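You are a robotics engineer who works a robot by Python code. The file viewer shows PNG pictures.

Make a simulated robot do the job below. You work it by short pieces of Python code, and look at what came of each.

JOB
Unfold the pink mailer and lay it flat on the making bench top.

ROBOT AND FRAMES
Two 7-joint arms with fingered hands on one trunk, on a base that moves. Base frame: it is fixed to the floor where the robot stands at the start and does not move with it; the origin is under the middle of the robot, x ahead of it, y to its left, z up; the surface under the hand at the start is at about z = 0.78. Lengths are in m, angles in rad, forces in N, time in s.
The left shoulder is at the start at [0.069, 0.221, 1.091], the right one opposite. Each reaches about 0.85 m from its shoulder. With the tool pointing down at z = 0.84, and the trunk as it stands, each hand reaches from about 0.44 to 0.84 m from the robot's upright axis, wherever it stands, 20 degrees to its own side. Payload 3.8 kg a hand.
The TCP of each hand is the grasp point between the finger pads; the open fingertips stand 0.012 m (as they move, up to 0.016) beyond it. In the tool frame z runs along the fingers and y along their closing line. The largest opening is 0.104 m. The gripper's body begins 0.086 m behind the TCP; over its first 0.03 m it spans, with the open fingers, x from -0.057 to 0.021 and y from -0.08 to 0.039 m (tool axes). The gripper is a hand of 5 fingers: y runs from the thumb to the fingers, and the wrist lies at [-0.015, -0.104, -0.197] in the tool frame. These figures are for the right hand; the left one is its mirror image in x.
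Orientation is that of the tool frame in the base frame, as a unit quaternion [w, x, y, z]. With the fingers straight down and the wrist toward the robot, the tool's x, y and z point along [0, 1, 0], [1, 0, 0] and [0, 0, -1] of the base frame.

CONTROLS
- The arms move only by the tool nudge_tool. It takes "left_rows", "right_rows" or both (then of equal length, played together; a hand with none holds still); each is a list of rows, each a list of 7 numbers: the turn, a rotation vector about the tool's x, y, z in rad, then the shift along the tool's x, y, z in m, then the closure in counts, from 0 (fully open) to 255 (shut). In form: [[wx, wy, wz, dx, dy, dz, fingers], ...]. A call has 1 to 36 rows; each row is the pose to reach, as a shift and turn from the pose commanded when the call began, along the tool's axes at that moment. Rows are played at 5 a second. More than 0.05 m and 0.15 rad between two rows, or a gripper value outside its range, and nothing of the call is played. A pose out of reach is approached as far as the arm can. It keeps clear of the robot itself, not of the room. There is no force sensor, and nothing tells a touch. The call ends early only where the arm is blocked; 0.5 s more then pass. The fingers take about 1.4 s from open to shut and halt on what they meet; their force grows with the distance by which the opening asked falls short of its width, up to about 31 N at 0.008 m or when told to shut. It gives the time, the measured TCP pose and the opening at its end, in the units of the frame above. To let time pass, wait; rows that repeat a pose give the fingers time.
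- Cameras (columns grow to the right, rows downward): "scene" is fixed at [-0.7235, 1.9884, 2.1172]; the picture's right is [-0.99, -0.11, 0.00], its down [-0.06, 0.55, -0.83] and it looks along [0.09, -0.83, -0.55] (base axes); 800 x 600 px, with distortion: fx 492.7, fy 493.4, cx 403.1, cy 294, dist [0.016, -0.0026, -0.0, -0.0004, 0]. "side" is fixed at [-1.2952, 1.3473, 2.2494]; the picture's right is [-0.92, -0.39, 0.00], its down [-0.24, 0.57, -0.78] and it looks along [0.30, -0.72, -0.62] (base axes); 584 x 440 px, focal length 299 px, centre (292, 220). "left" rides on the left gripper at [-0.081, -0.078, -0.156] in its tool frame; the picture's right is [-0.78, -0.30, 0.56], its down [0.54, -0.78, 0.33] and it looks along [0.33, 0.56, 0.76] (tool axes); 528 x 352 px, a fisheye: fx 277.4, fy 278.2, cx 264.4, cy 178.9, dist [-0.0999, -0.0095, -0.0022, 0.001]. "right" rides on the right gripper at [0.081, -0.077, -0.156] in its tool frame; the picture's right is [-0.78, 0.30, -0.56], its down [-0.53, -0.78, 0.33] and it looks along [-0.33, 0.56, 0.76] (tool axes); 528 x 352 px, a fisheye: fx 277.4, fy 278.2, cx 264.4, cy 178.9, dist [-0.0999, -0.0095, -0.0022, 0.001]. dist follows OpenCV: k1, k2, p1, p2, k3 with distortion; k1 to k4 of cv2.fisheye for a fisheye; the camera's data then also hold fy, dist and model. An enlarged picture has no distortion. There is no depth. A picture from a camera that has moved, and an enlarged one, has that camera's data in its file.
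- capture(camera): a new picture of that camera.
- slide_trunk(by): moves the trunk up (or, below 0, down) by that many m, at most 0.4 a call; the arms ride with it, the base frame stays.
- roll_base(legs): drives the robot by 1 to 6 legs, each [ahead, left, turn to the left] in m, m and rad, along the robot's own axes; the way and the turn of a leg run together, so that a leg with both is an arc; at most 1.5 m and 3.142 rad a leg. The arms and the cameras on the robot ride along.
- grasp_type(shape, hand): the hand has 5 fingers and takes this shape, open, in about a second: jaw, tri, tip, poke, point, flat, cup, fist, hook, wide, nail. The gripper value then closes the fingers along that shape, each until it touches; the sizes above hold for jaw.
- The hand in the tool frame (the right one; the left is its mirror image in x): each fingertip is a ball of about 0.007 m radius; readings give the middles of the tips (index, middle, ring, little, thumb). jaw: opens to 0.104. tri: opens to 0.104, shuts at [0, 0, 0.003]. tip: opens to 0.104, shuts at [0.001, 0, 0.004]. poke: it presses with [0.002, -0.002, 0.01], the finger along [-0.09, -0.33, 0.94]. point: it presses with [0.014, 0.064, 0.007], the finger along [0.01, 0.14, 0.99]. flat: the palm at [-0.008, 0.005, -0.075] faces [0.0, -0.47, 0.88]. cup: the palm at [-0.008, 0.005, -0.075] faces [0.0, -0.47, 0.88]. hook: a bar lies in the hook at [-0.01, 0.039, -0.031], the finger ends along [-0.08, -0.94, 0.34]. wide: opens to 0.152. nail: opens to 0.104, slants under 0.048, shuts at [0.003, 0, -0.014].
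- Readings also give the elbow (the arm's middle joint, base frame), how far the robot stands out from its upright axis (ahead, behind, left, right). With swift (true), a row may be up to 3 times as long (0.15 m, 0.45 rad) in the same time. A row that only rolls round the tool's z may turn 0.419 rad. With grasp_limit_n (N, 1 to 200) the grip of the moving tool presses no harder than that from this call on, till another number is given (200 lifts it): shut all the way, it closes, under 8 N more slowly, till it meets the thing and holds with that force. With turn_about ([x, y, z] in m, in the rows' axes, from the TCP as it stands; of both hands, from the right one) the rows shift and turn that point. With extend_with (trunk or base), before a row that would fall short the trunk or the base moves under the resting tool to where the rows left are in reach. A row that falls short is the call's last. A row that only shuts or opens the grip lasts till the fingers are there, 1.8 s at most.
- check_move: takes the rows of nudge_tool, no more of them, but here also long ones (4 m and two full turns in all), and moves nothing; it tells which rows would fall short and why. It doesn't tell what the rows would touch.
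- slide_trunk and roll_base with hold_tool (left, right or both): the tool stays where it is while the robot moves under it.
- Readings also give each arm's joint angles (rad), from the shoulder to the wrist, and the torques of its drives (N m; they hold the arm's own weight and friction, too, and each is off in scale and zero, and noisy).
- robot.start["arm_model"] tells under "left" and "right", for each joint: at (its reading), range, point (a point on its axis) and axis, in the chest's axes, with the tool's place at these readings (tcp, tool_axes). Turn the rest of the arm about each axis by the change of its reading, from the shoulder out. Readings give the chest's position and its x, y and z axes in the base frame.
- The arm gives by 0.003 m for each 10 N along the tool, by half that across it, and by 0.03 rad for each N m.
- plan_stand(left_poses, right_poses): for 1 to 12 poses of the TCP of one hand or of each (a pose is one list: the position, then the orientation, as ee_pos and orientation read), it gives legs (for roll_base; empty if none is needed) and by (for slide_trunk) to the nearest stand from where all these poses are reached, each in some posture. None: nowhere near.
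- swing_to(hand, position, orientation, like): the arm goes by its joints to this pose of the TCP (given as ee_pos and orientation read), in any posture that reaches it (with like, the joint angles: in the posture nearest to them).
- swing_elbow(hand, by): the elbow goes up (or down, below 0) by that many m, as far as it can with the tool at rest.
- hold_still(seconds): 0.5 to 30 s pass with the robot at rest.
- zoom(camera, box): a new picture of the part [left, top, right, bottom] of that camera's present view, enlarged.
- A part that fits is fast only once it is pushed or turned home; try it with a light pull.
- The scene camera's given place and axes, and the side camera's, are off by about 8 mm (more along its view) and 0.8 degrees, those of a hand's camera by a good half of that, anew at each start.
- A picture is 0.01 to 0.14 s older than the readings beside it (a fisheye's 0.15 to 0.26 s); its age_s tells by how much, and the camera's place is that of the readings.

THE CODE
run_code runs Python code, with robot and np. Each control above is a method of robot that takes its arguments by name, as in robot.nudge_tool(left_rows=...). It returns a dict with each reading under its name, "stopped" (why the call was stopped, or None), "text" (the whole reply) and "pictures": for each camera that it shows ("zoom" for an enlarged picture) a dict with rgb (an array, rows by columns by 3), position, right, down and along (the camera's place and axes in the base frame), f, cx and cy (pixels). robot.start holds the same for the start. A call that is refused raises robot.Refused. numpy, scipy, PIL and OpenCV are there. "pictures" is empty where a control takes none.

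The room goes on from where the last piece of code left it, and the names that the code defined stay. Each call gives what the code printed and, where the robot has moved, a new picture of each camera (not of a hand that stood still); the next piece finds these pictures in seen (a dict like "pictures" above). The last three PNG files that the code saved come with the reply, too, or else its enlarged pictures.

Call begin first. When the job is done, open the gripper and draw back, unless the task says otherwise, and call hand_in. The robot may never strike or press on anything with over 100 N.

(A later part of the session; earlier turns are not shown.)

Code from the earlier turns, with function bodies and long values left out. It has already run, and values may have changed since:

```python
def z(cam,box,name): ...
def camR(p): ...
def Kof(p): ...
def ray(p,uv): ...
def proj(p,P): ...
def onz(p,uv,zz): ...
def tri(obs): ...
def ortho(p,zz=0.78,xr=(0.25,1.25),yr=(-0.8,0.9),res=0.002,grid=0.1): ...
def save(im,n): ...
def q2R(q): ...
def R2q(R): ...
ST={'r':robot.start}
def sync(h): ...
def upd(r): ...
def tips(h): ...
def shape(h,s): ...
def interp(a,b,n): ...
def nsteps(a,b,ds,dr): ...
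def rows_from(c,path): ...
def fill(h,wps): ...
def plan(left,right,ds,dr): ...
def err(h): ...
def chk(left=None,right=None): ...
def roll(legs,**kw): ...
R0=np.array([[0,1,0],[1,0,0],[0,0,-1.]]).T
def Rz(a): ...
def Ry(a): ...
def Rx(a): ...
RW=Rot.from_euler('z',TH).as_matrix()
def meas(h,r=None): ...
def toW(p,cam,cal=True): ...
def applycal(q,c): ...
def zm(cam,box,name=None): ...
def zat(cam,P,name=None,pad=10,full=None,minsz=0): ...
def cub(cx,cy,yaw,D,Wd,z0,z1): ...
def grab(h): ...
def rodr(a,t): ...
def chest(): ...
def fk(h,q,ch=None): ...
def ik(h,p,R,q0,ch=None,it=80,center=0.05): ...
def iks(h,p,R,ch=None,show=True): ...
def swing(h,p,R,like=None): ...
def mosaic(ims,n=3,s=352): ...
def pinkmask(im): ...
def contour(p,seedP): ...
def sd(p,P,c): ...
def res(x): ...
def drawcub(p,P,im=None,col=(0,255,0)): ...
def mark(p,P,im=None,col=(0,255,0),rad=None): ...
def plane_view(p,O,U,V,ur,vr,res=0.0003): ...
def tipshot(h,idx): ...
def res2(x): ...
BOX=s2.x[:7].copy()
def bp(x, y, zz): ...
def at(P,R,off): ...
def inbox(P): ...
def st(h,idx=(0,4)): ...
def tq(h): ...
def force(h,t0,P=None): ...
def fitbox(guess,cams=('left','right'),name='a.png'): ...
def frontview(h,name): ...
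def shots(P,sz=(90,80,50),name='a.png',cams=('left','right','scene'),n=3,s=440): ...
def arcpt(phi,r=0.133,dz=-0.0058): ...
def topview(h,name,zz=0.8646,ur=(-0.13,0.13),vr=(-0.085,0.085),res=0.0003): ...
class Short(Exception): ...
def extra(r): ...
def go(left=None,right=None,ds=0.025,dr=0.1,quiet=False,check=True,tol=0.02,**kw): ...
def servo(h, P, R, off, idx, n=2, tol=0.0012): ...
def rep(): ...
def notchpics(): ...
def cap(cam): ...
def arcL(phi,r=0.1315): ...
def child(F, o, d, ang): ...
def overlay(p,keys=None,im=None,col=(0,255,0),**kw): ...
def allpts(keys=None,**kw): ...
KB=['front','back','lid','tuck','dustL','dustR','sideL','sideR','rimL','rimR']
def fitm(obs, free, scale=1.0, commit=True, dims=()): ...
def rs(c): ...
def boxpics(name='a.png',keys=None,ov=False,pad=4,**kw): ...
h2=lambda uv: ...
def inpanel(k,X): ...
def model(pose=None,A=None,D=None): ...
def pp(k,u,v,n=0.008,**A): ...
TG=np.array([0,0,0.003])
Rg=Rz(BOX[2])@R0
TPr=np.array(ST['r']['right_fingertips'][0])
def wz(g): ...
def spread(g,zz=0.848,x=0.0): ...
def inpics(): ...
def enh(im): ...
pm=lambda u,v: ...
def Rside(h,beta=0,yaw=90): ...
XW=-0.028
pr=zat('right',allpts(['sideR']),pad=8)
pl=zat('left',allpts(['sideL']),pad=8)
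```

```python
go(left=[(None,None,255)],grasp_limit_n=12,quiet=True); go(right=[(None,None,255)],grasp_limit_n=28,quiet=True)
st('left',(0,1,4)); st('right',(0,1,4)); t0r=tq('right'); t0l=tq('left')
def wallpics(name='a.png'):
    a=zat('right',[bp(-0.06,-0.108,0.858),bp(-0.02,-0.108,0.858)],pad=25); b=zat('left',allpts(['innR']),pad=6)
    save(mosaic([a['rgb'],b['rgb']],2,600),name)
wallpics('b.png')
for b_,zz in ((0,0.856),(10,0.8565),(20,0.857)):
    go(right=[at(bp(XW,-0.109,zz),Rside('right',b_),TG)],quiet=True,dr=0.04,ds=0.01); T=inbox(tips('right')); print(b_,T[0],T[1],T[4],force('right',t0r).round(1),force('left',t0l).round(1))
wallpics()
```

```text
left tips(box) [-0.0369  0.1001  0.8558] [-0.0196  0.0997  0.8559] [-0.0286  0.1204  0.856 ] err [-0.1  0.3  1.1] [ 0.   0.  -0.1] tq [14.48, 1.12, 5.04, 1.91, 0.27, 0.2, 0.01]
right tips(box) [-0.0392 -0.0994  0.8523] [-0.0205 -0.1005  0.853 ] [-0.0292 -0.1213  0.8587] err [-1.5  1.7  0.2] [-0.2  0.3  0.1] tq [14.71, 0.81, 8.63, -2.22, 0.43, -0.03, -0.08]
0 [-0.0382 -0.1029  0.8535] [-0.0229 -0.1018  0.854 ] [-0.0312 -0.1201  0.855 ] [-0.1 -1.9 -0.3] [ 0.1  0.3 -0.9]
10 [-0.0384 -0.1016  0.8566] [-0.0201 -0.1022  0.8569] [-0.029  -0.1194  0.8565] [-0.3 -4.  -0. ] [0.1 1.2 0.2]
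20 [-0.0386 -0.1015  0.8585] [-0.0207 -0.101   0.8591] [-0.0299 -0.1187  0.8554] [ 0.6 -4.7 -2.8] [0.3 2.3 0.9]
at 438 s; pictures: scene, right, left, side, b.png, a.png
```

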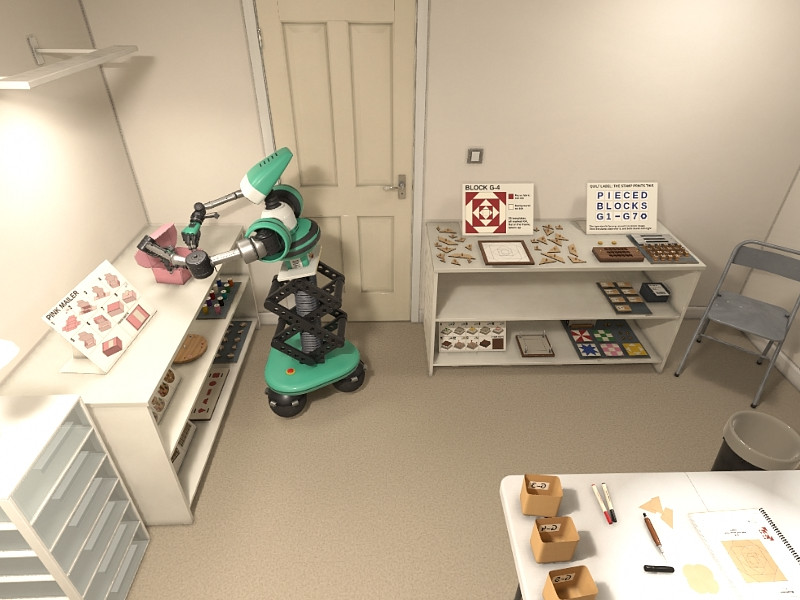

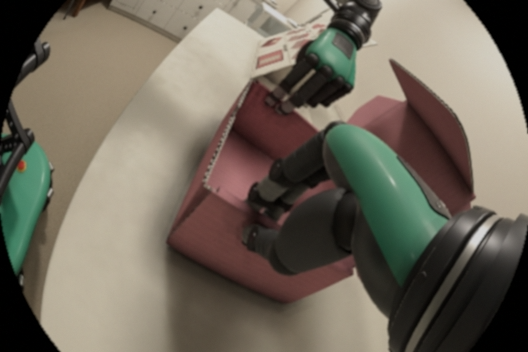

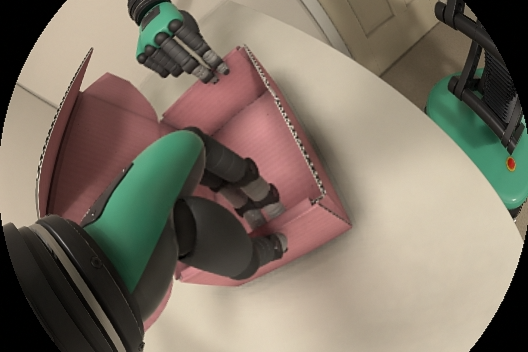

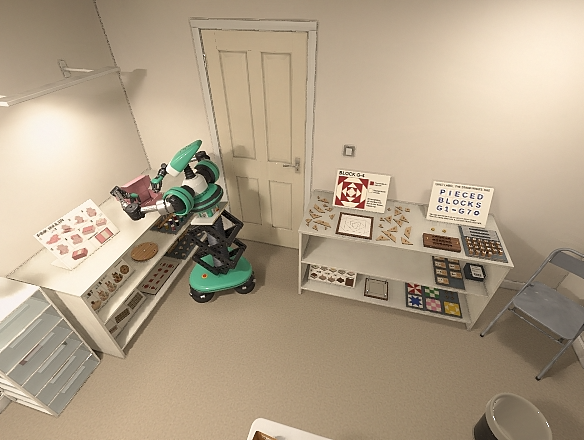

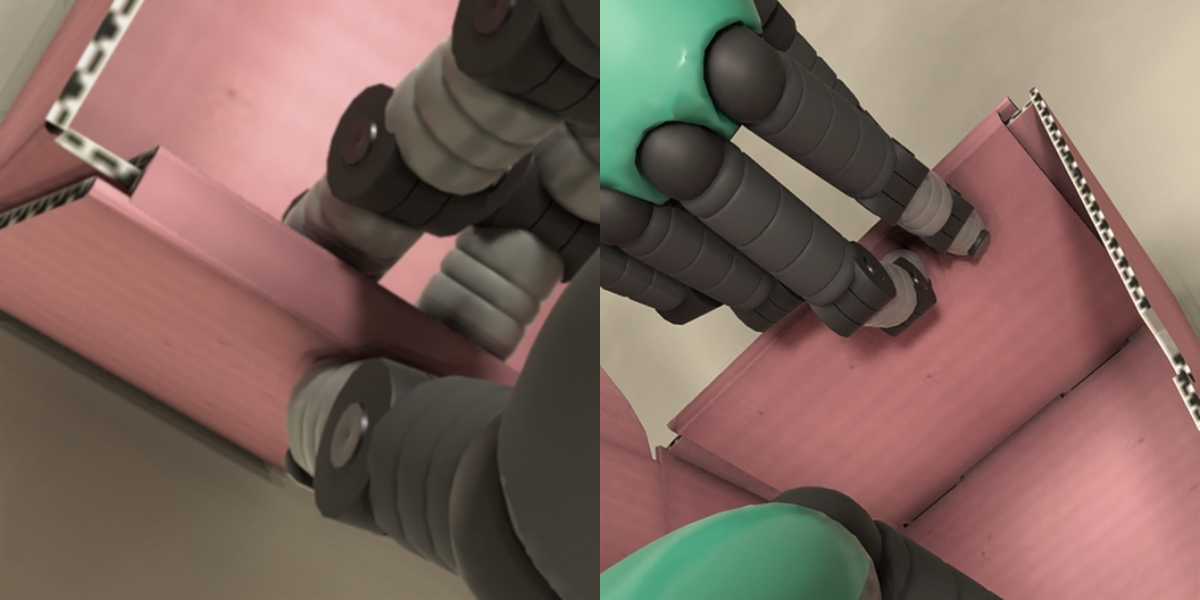

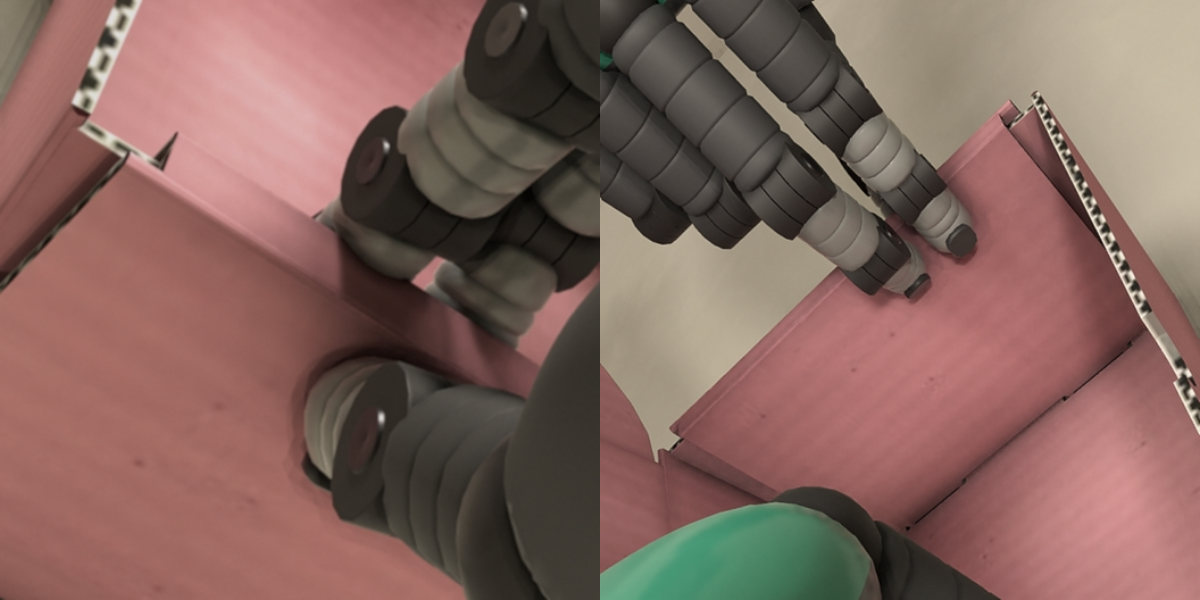

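```python
def rimview(h,s,xx=-0.064):
    p=zat(h,[bp(xx,s*0.109,0.86)],minsz=55)
    ur=(0.095,0.125) if s<0 else (-0.125,-0.095)
    Rb=Rz(BOX[2]); return plane_view(p,bp(xx,0,0.8646),-Rb[:,1],[0,0,1],ur,(-0.015,0.015),res=0.00008)
def tabview(h,s):
    Rb=Rz(BOX[2]); p=zat(h,[bp(x_,s*0.104,z_) for x_ in(-0.06,0.06) for z_ in (0.78,0.79)],pad=4)
    return plane_view(p,bp(0,s*0.1045,0.7827),-s*Rb[:,0],[0,0,1],(-0.06,0.06),(-0.012,0.012),res=0.00016)
a=rimview('right',-1); ta=tabview('left',-1)
go(right=[(None,None,150)],quiet=True,grasp_limit_n=200)
b=rimview('right',-1); tb=tabview('left',-1)
save(np.vstack([np.hstack([a,b])[:,:750],ta[:,:750],tb[:,:750]]),'a.png')
```

```text
at 441 s; pictures: scene, right, side, a.png
```

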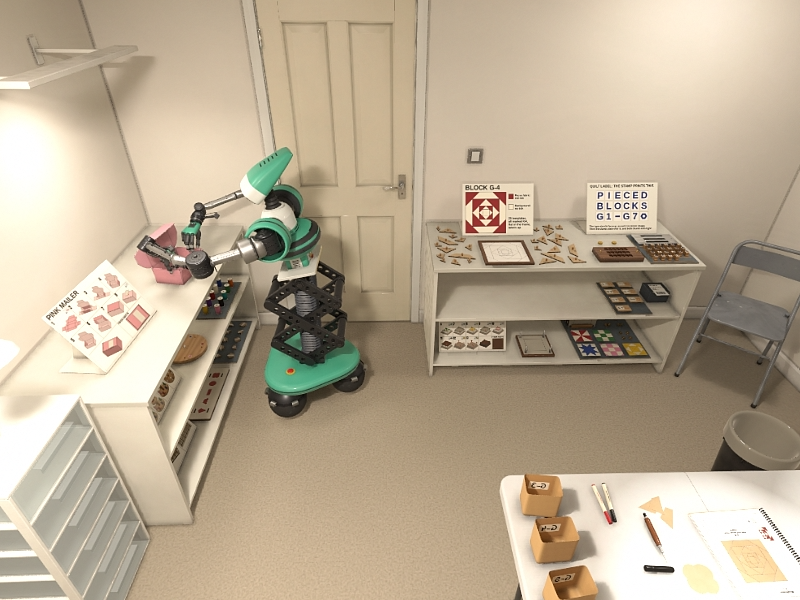

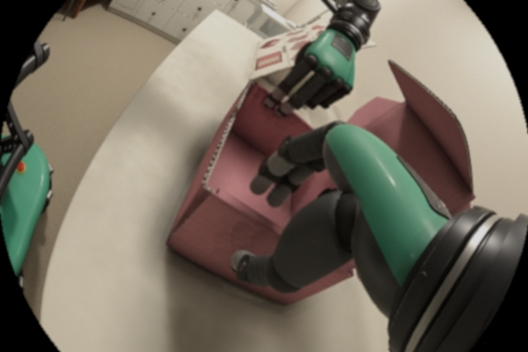

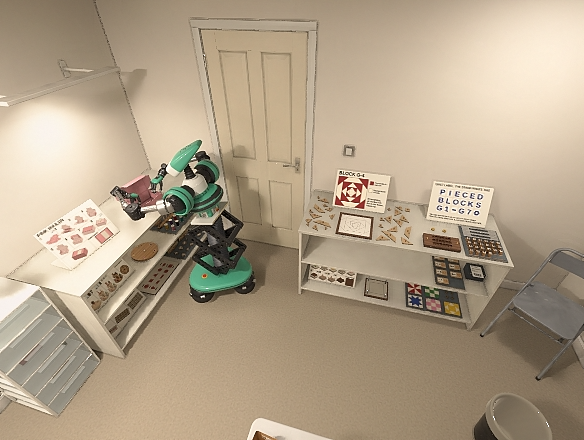

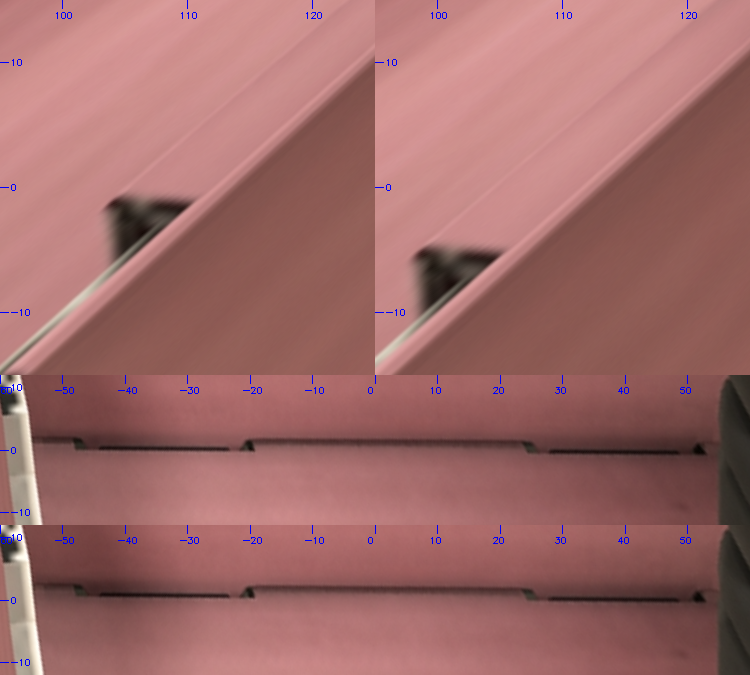

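```python
go(right=[at(bp(XW,-0.109,0.89),Rside('right',15),TG),at(bp(-0.05,-0.15,0.93),Rside('right',15,60),TG)],ds=0.02)
shape('right','point')
ps=zat('scene',allpts(),pad=4)
save(overlay(ps,KB),'a.png')
Rp=Rz(BOX[2]+35)@Ry(-40)@R0
def avgtq(h,n=8):
    return np.mean([upd(robot.hold_still(seconds=0.5))[h+'_joint torques'] for i in range(n)],0)
go(right=[at(pp('lid',0.05,-0.06,0.06),Rp,TPr),at(pp('lid',0.05,-0.06,0.03),Rp,TPr)],ds=0.015)
res_=[]
for n_ in (0.024,0.018,0.012,0.006,0.0,-0.006,-0.012):
    go(right=[at(pp('lid',0.05,-0.06,n_),Rp,TPr)],quiet=True,ds=0.003); t=avgtq('right',6); res_.append(t)
    p,R,pts,axs=fk('right',ST['r']['right_joint angles']); J=np.cross(axs,tips('right')[0]-pts); nrm=model()[0]['lid'][0][:,2]
    print(n_,t.round(2),(-(t-res_[0])/(J@nrm)).round(1))
print((J@nrm).round(3))
save(overlay(zat('scene',allpts(),pad=4),KB),'b.png')
go(right=[at(pp('lid',0.05,-0.06,0.05),Rp,TPr)],quiet=True,ds=0.01)
```

```text
right p [ 0.5463 -0.2805  0.9332] err [-1.1 -0.5  0.3] [ 0.  -0.1 -0.1] w 0.0429
right p [ 0.6256 -0.2392  0.877 ] err [-2.6  0.3 -1.4] [-0.   0.1  0.2] w 0.0959
0.024 [10.97  4.32  9.67  1.48 -0.18 -0.08 -0.01] [ 0.  0.  0. -0.  0. -0.  0.]
0.018 [11.25  4.33  9.46  1.45 -0.19 -0.05 -0.02] [10.   0.  -4.9  0.1 -0.8 -0.2 -1.6]
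0.012 [11.53  4.21  9.43  1.54 -0.16 -0.08 -0.02] [20.6 -0.6 -5.7 -0.1  1.6  0.  -1. ]
0.006 [11.48  4.31  9.58  1.33 -0.12 -0.03  0.  ] [18.8 -0.1 -2.2  0.4  5.3 -0.2  1.9]
0.0 [11.86  4.14  9.75  1.31 -0.11 -0.09  0.01] [31.6 -1.   2.   0.4  6.1  0.1  2.8]
-0.006 [12.02  4.16  9.58  1.31 -0.1  -0.08  0.01] [35.4 -0.9 -2.   0.4  8.8  0.   4.1]
-0.012 [12.14  4.44  9.62  1.15 -0.1  -0.18  0.  ] [41.4  0.6 -1.   0.8  8.7  0.6  2.4]
[-0.028 -0.189 -0.043  0.406 -0.009  0.171 -0.006]
at 476 s; pictures: scene, right, side, a.png, b.png
```

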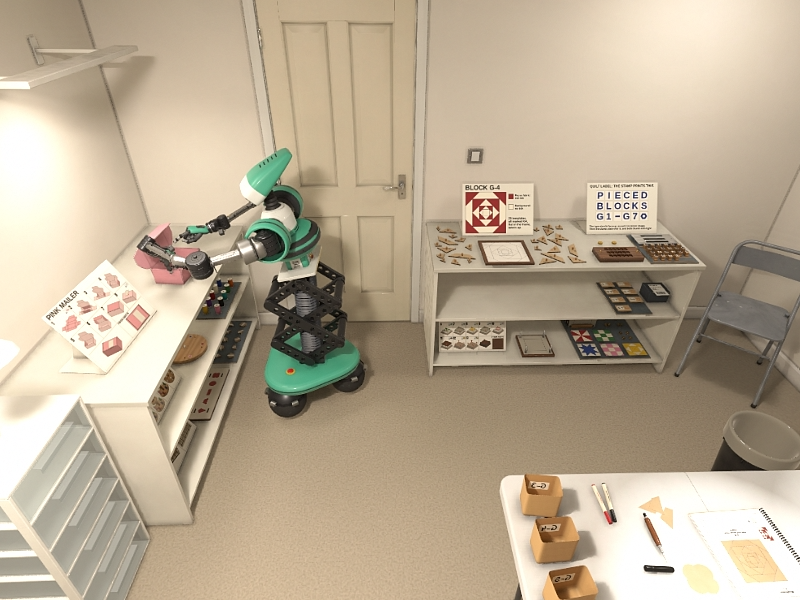

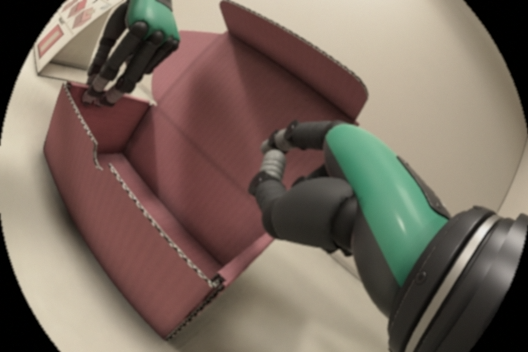

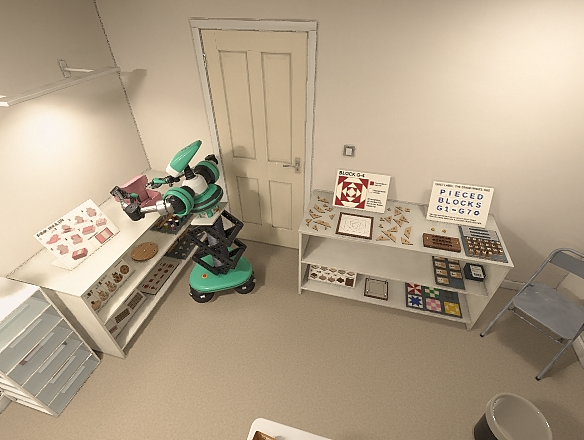

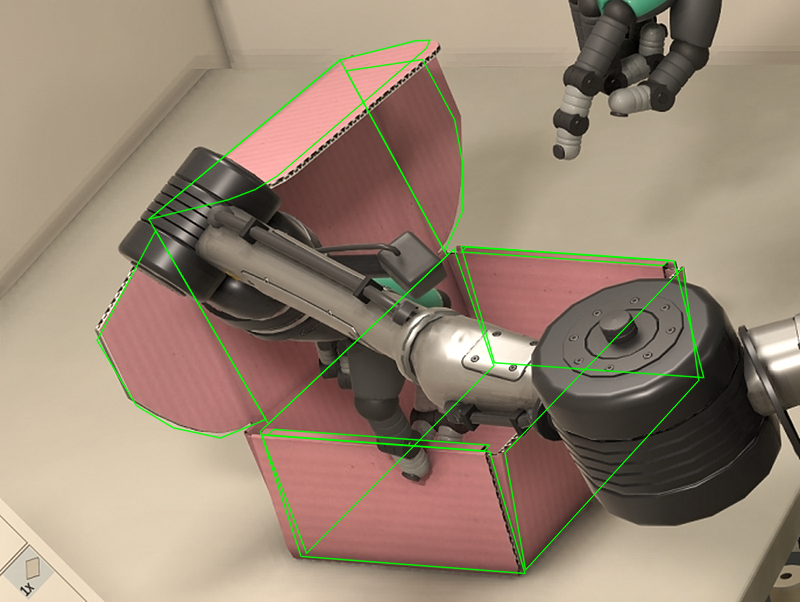

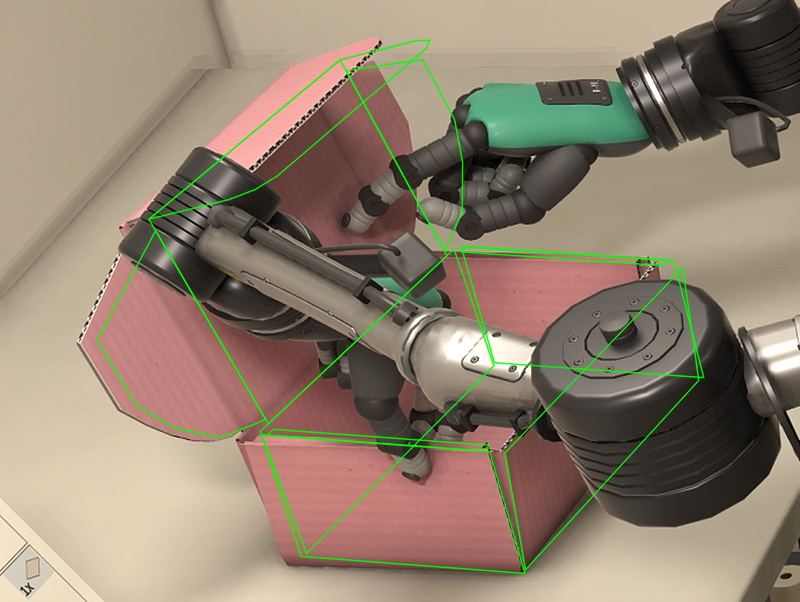

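```python
go(right=[at(bp(-0.05,-0.13,0.94),Rside('right',15,50),TG)],ds=0.02)
shape('right','tri')
go(right=[at(bp(-0.04,-0.13,0.92),Rside('right',0,80),TG)+(150,)],ds=0.02)
pr=zat('right',allpts(['sideR']),pad=15); pl=zat('left',allpts(['sideR']),pad=15)
save(mosaic([pl['rgb'],pr['rgb']],2,660),'a.png')
```

```text
right p [ 0.5495 -0.2586  0.942 ] err [-0.9  1.5 -0.9] [-0.1  0.1  0.1] w 0.0
right p [ 0.5596 -0.2606  0.9225] err [-1.3  0.6 -0.5] [-0.1  0.2  0.2] w 0.0384
at 481 s; pictures: scene, right, side, a.png
```

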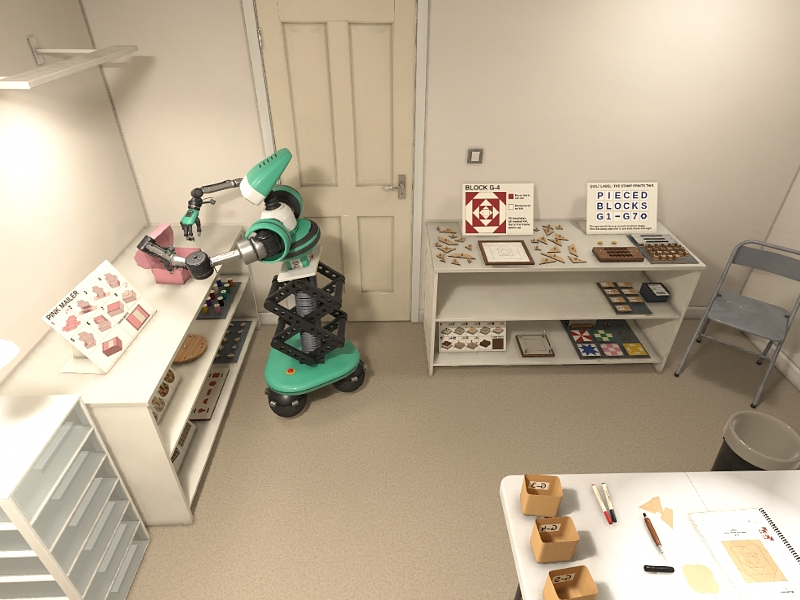

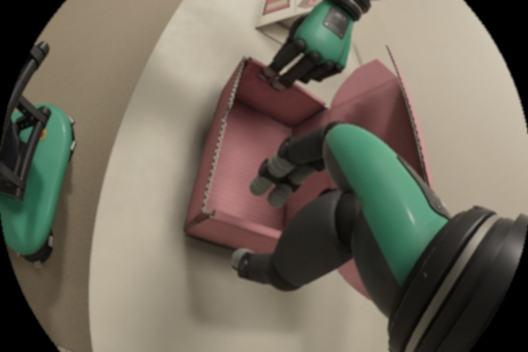

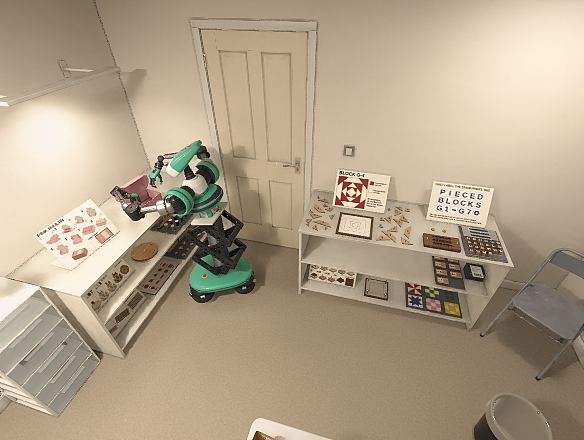

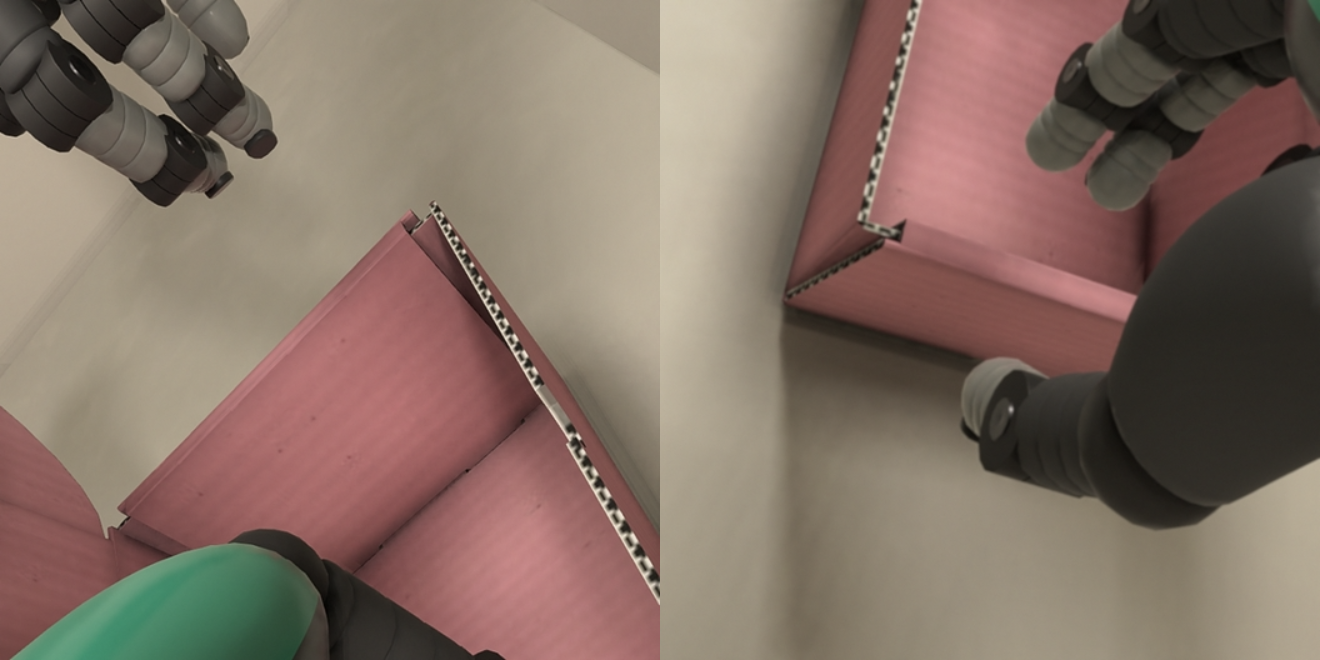

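```python
fitm([(pl,'sideR',1,pm(410,211)),(pl,'sideR',2,pm(119,507)),(pl,'front',2,pm(434,204)),(pr,'sideR',1,pm(224,242)),(pr,'sideR',0,pm(125,301)),(pr,'front',2,pm(201,227))],['pose'])
go(right=[at(bp(XW,-0.109,0.885),Rside('right',-12),TG),at(bp(XW,-0.109,0.855),Rside('right',-12),TG)],ds=0.015,dr=0.08)
go(right=[(None,None,255)],grasp_limit_n=200,quiet=True); st('right',(0,1,4))
ta=tabview('left',-1); a=rimview('right',-1)
go(right=[at(bp(XW,-0.109,0.8575),Rside('right',34),TG)],dr=0.42,ds=0.1,swift=True); st('right',(0,1,4))
tb=tabview('left',-1); b=rimview('right',-1)
save(np.vstack([np.hstack([a,b])[:,:750],ta[:,:750],tb[:,:750]]),'a.png'); wallpics('b.png')
```

```text
pose [ 0.626  -0.1359 -4.8734] {} {} res [4.4 3.7 5.2 4.5 3.8 1.9]
right p [ 0.587  -0.2404  0.8562] err [-1.9  1.1 -1.7] [ 0.1  0.3 -0.1] w 0.0415
right tips(box) [-0.0425 -0.1022  0.8496] [-0.0212 -0.1024  0.8525] [-0.0319 -0.1213  0.8559] err [-1.7  1.3 -1.5] [ 0.1  0.3 -0.2] tq [14.9, 1.73, 9.34, -0.88, 0.62, -0.22, -0.11]
right p [ 0.5873 -0.245   0.8585] err [-1.4 -1.2 -1.5] [-0.9 -0.1 -0.6] w 0.0018
right tips(box) [-0.0396 -0.0987  0.8594] [-0.0209 -0.1009  0.8597] [-0.0294 -0.1178  0.8529] err [-1.4 -1.2 -1.5] [-0.9 -0.1 -0.6] tq [14.72, 1.68, 10.28, 2.1, 2.28, -0.28, 0.11]
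at 487 s; pictures: scene, right, side, a.png, b.png
```

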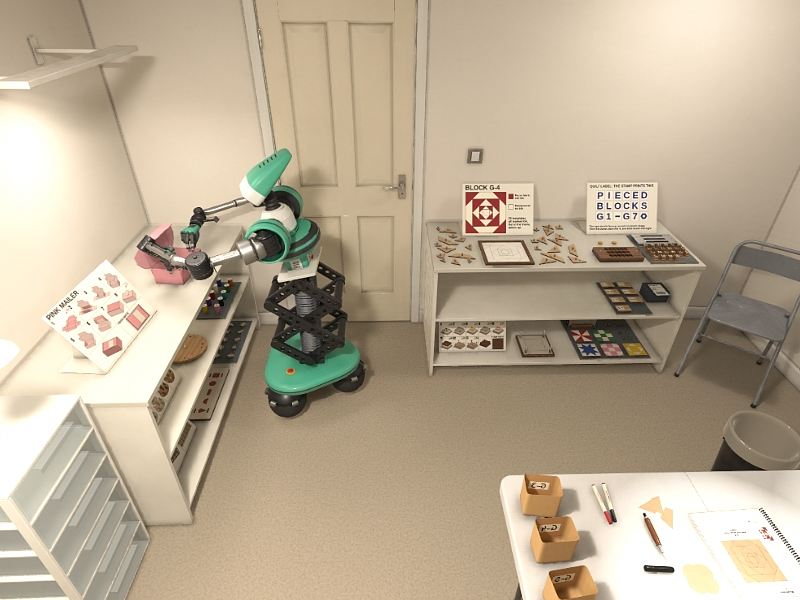

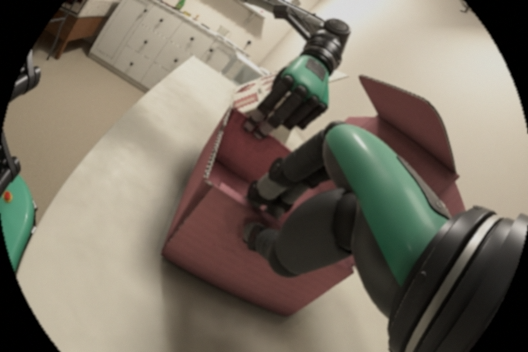

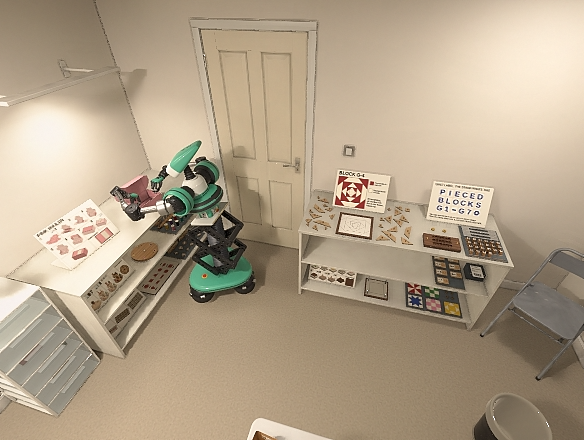

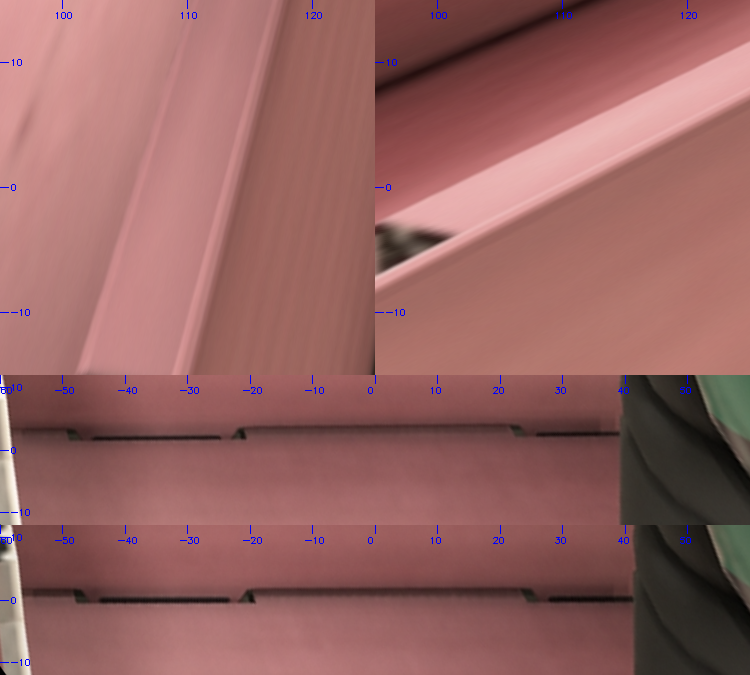

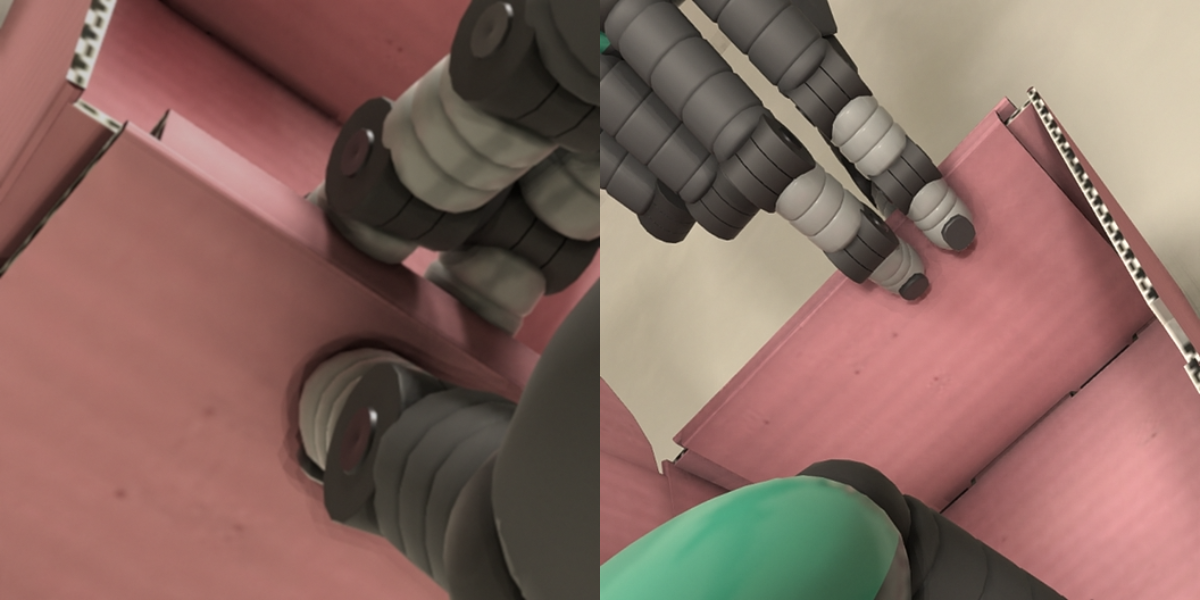

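```python
go(right=[(None,None,150)],quiet=True)
ims=[tabview('left',-1)]
for i in range(3):
    upd(robot.hold_still(seconds=4)); ims.append(tabview('left',-1))
save(np.vstack(ims),'a.png')
```

```text
at 503 s; pictures: scene, right, side, a.png
```

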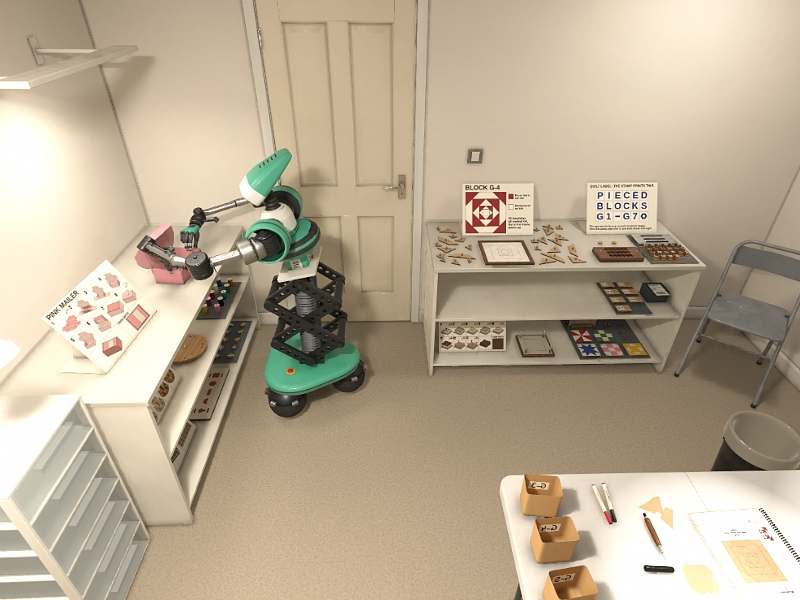

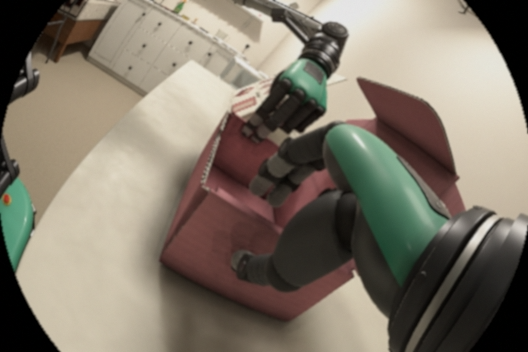

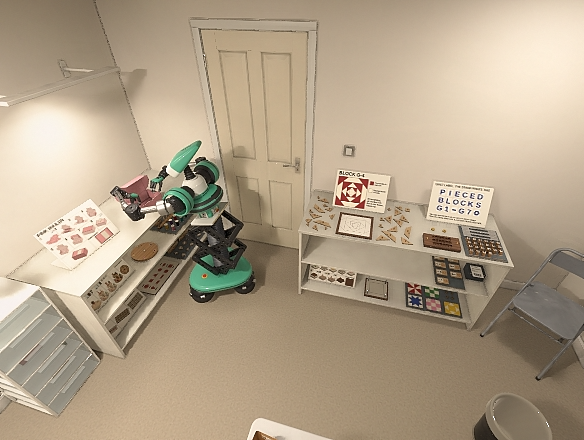

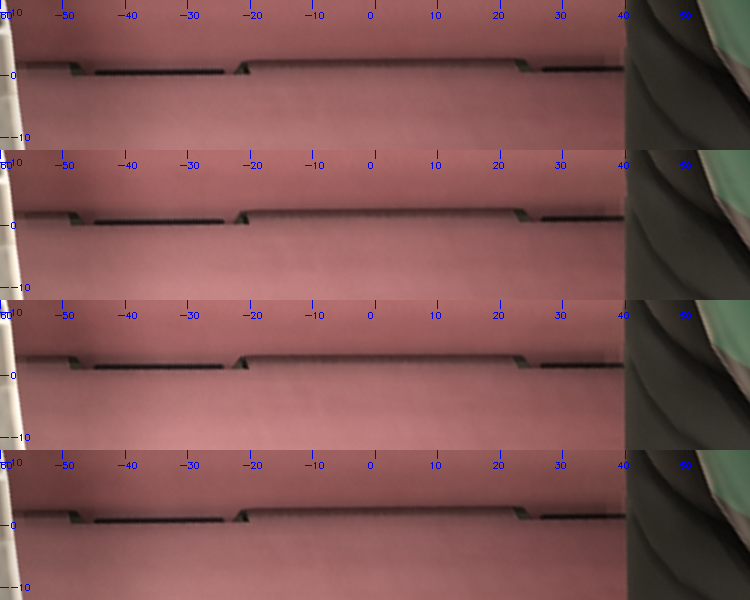

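```python
go(left=[(None,None,150)],quiet=True)
go(left=[at(bp(XW,0.109,0.853),Rside('left',12),TG)],right=[at(bp(XW,-0.109,0.853),Rside('right',12),TG)],ds=0.01,dr=0.08)
pr=zat('right',allpts(['front']),pad=10); pl=zat('left',allpts(['front']),pad=10)
save(mosaic([overlay(pl,['sideL','sideR','front']),overlay(pr,['sideL','sideR','front'])],2,660),'a.png')
print(ST['r']['left_fingertips'][4],ST['r']['right_fingertips'][4])
```

```text
left p [ 0.6056 -0.0244  0.8582] err [-1.8 -0.2  2.3] [ 0.1 -0.4  0.2] w 0.0423
right p [ 0.5885 -0.2418  0.8547] err [-0.3  0.9 -1.2] [-0.1 -0.  -0.2] w 0.043
[0.0001, -0.0298, 0.0028] [0.0007, -0.0305, 0.0029]
at 506 s; pictures: scene, right, left, side, a.png
```

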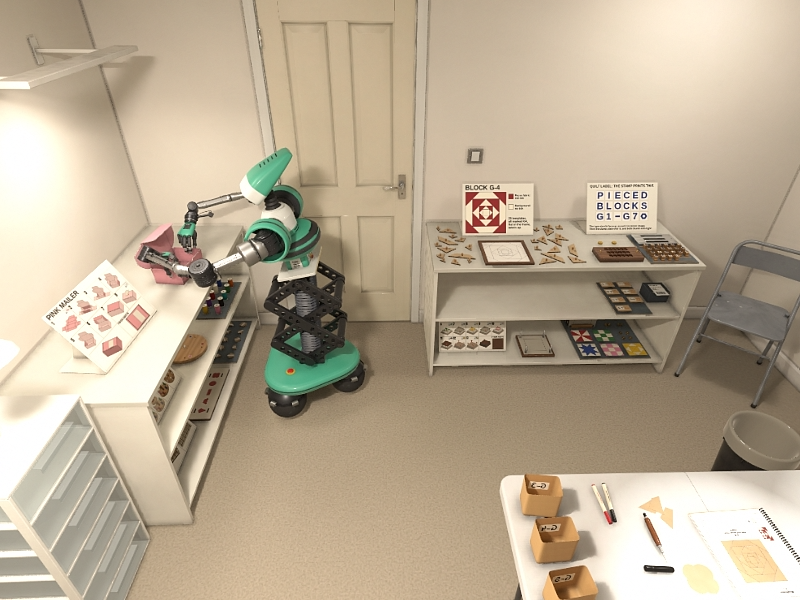

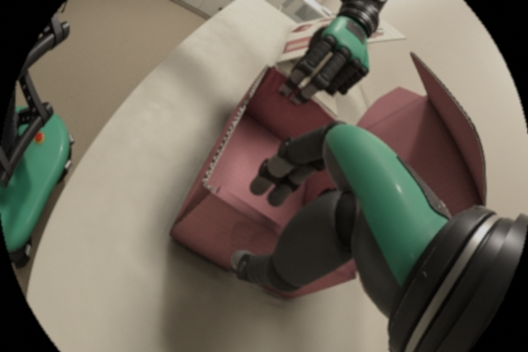

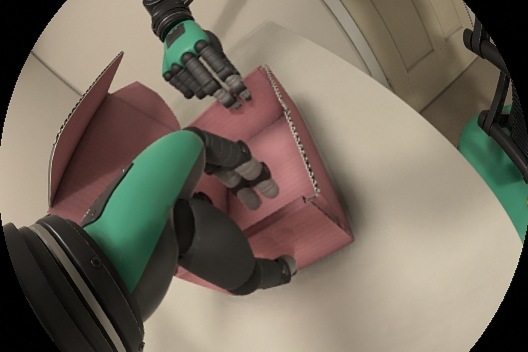

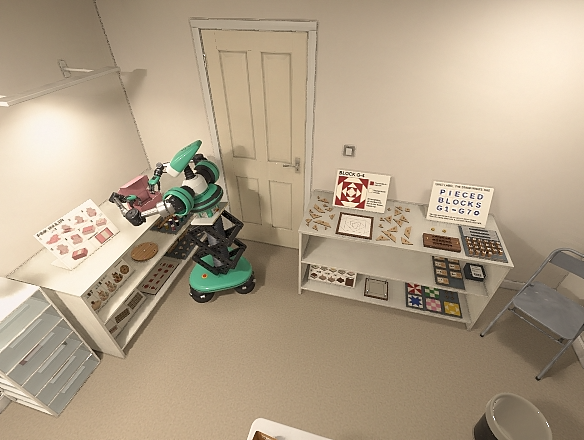

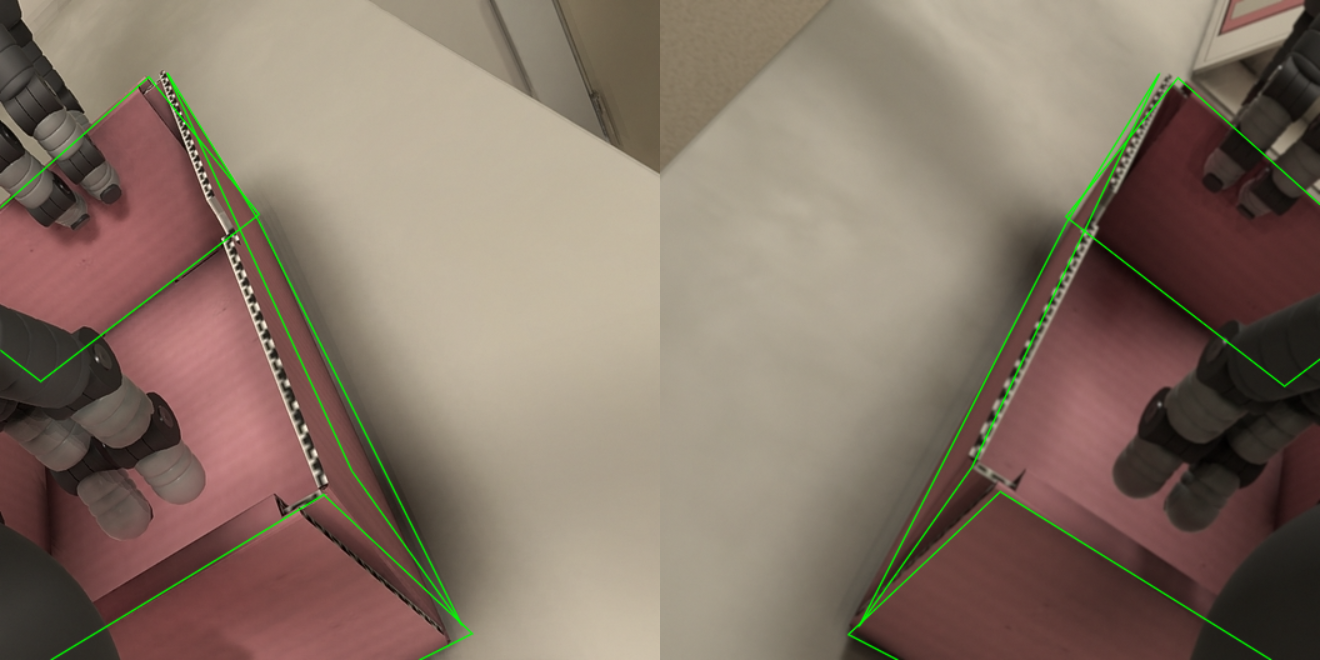

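```python
fitm([(pl,'sideL',2,pm(299,510)),(pl,'sideL',3,pm(449,641)),(pl,'front',2,pm(163,73)),(pl,'front',1,pm(324,490)),(pr,'sideR',1,pm(333,490)),(pr,'sideR',0,pm(190,632)),(pr,'front',1,pm(509,76)),(pr,'front',2,pm(314,458))],['pose'])
TT=np.array([0,-0.030,0.003])
def squeeze(s,zz=0.853,xx=-0.022,b=12):
    go(left=[at(bp(xx,0.121-s,zz),Rside('left',b),TT)],right=[at(bp(xx,-0.121+s,zz),Rside('right',b),TT)],ds=0.004,quiet=True,tol=0.03)
    if s<0: return
    print(s,'L',inbox(tips('left')[4]),force('left',t0l,tips('left')[4]).round(1),'R',inbox(tips('right')[4]),force('right',t0r,tips('right')[4]).round(1))
squeeze(-0.003); t0l=tq('left'); t0r=tq('right')
ims=[tabview('left',-1)]
for s_ in (0.003,0.008,0.013):
    squeeze(s_); ims.append(tabview('left',-1))
ims.append(enh(tabview('right',1)))
save(np.vstack(ims),'a.png')
```

```text
pose [ 0.6289 -0.1377 -6.5266] {} {} res [1.2 3.5 3.5 2.8 5.5 1.6 6.5 5.4]
0.003 L [-0.023   0.1207  0.8542] [0.9 2.1 0. ] R [-0.024  -0.121   0.8509] [-0.  -2.7  1.3]
0.008 L [-0.0219  0.12    0.852 ] [1.7 7.  0.5] R [-0.0226 -0.1207  0.8515] [-0.7 -8.1  1.7]
0.013 L [-0.0216  0.1198  0.8534] [ 2.1 13.5  1.9] R [-0.0231 -0.1195  0.8504] [ -2.  -15.5   2.3]
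at 512 s; pictures: scene, right, left, side, a.png
```

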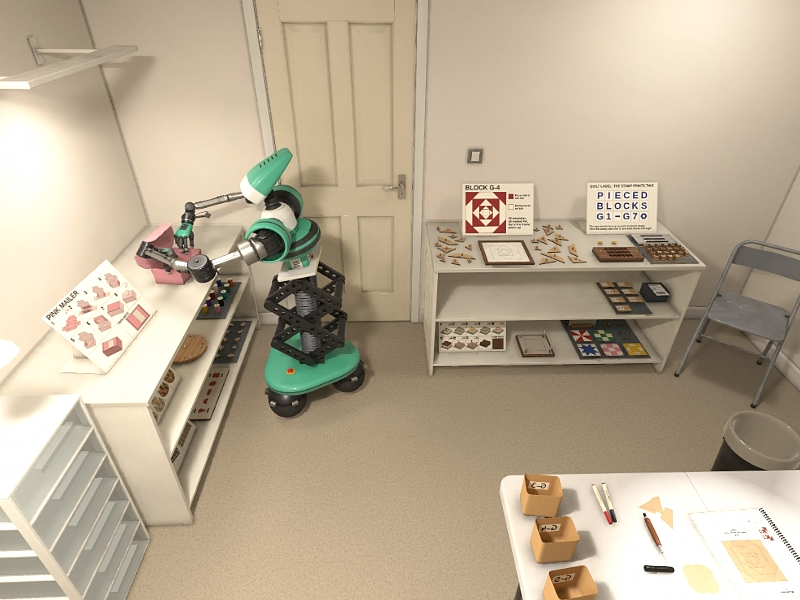

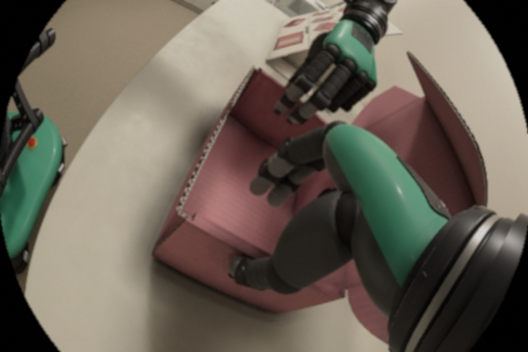

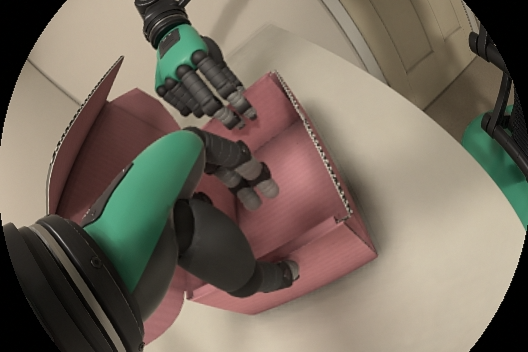

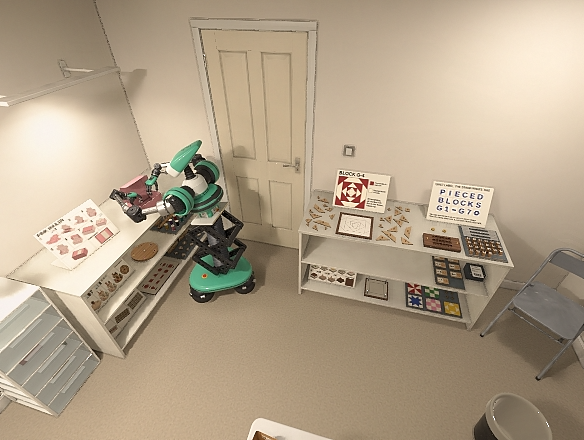

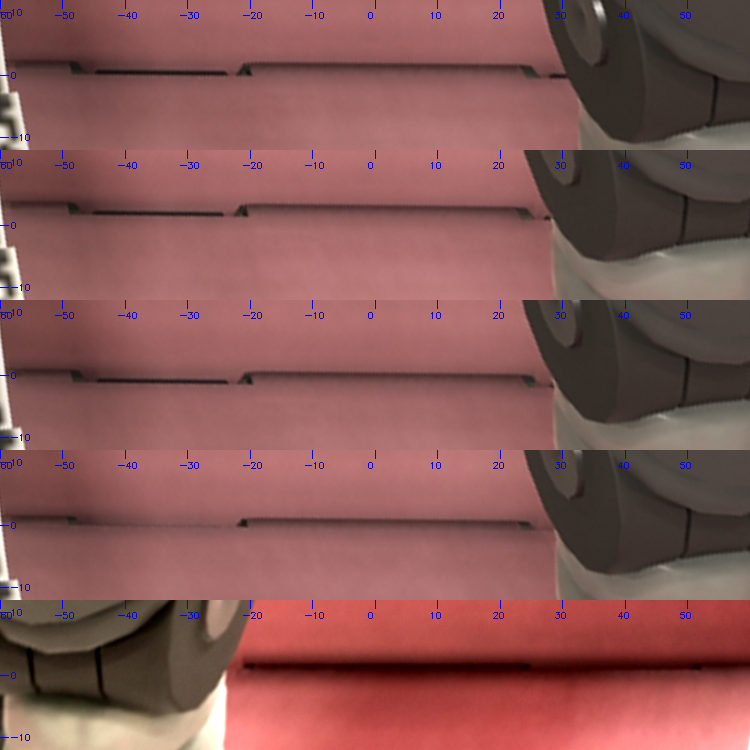

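```python
ims=[]
for s_ in (0.018,0.023):
    squeeze(s_); ims.append(tabview('left',-1))
ims.append(enh(tabview('right',1)))
save(np.vstack(ims),'a.png')
a=zat('right',[bp(-0.068,-0.108,0.858)],minsz=60); b=zat('left',[bp(-0.068,0.108,0.858)],minsz=60)
save(mosaic([b['rgb'],a['rgb']],2,420),'b.png')
```

```text
0.018 L [-0.0208  0.1202  0.8561] [ 2.8 21.4  2.5] R [-0.0205 -0.1179  0.8528] [ -2.7 -25.2   3. ]
0.023 L [-0.02    0.1182  0.8543] [ 3.  24.2  2.4] R [-0.021  -0.1186  0.8508] [ -3.3 -28.4   2.7]
at 515 s; pictures: scene, right, left, side, a.png, b.png
```

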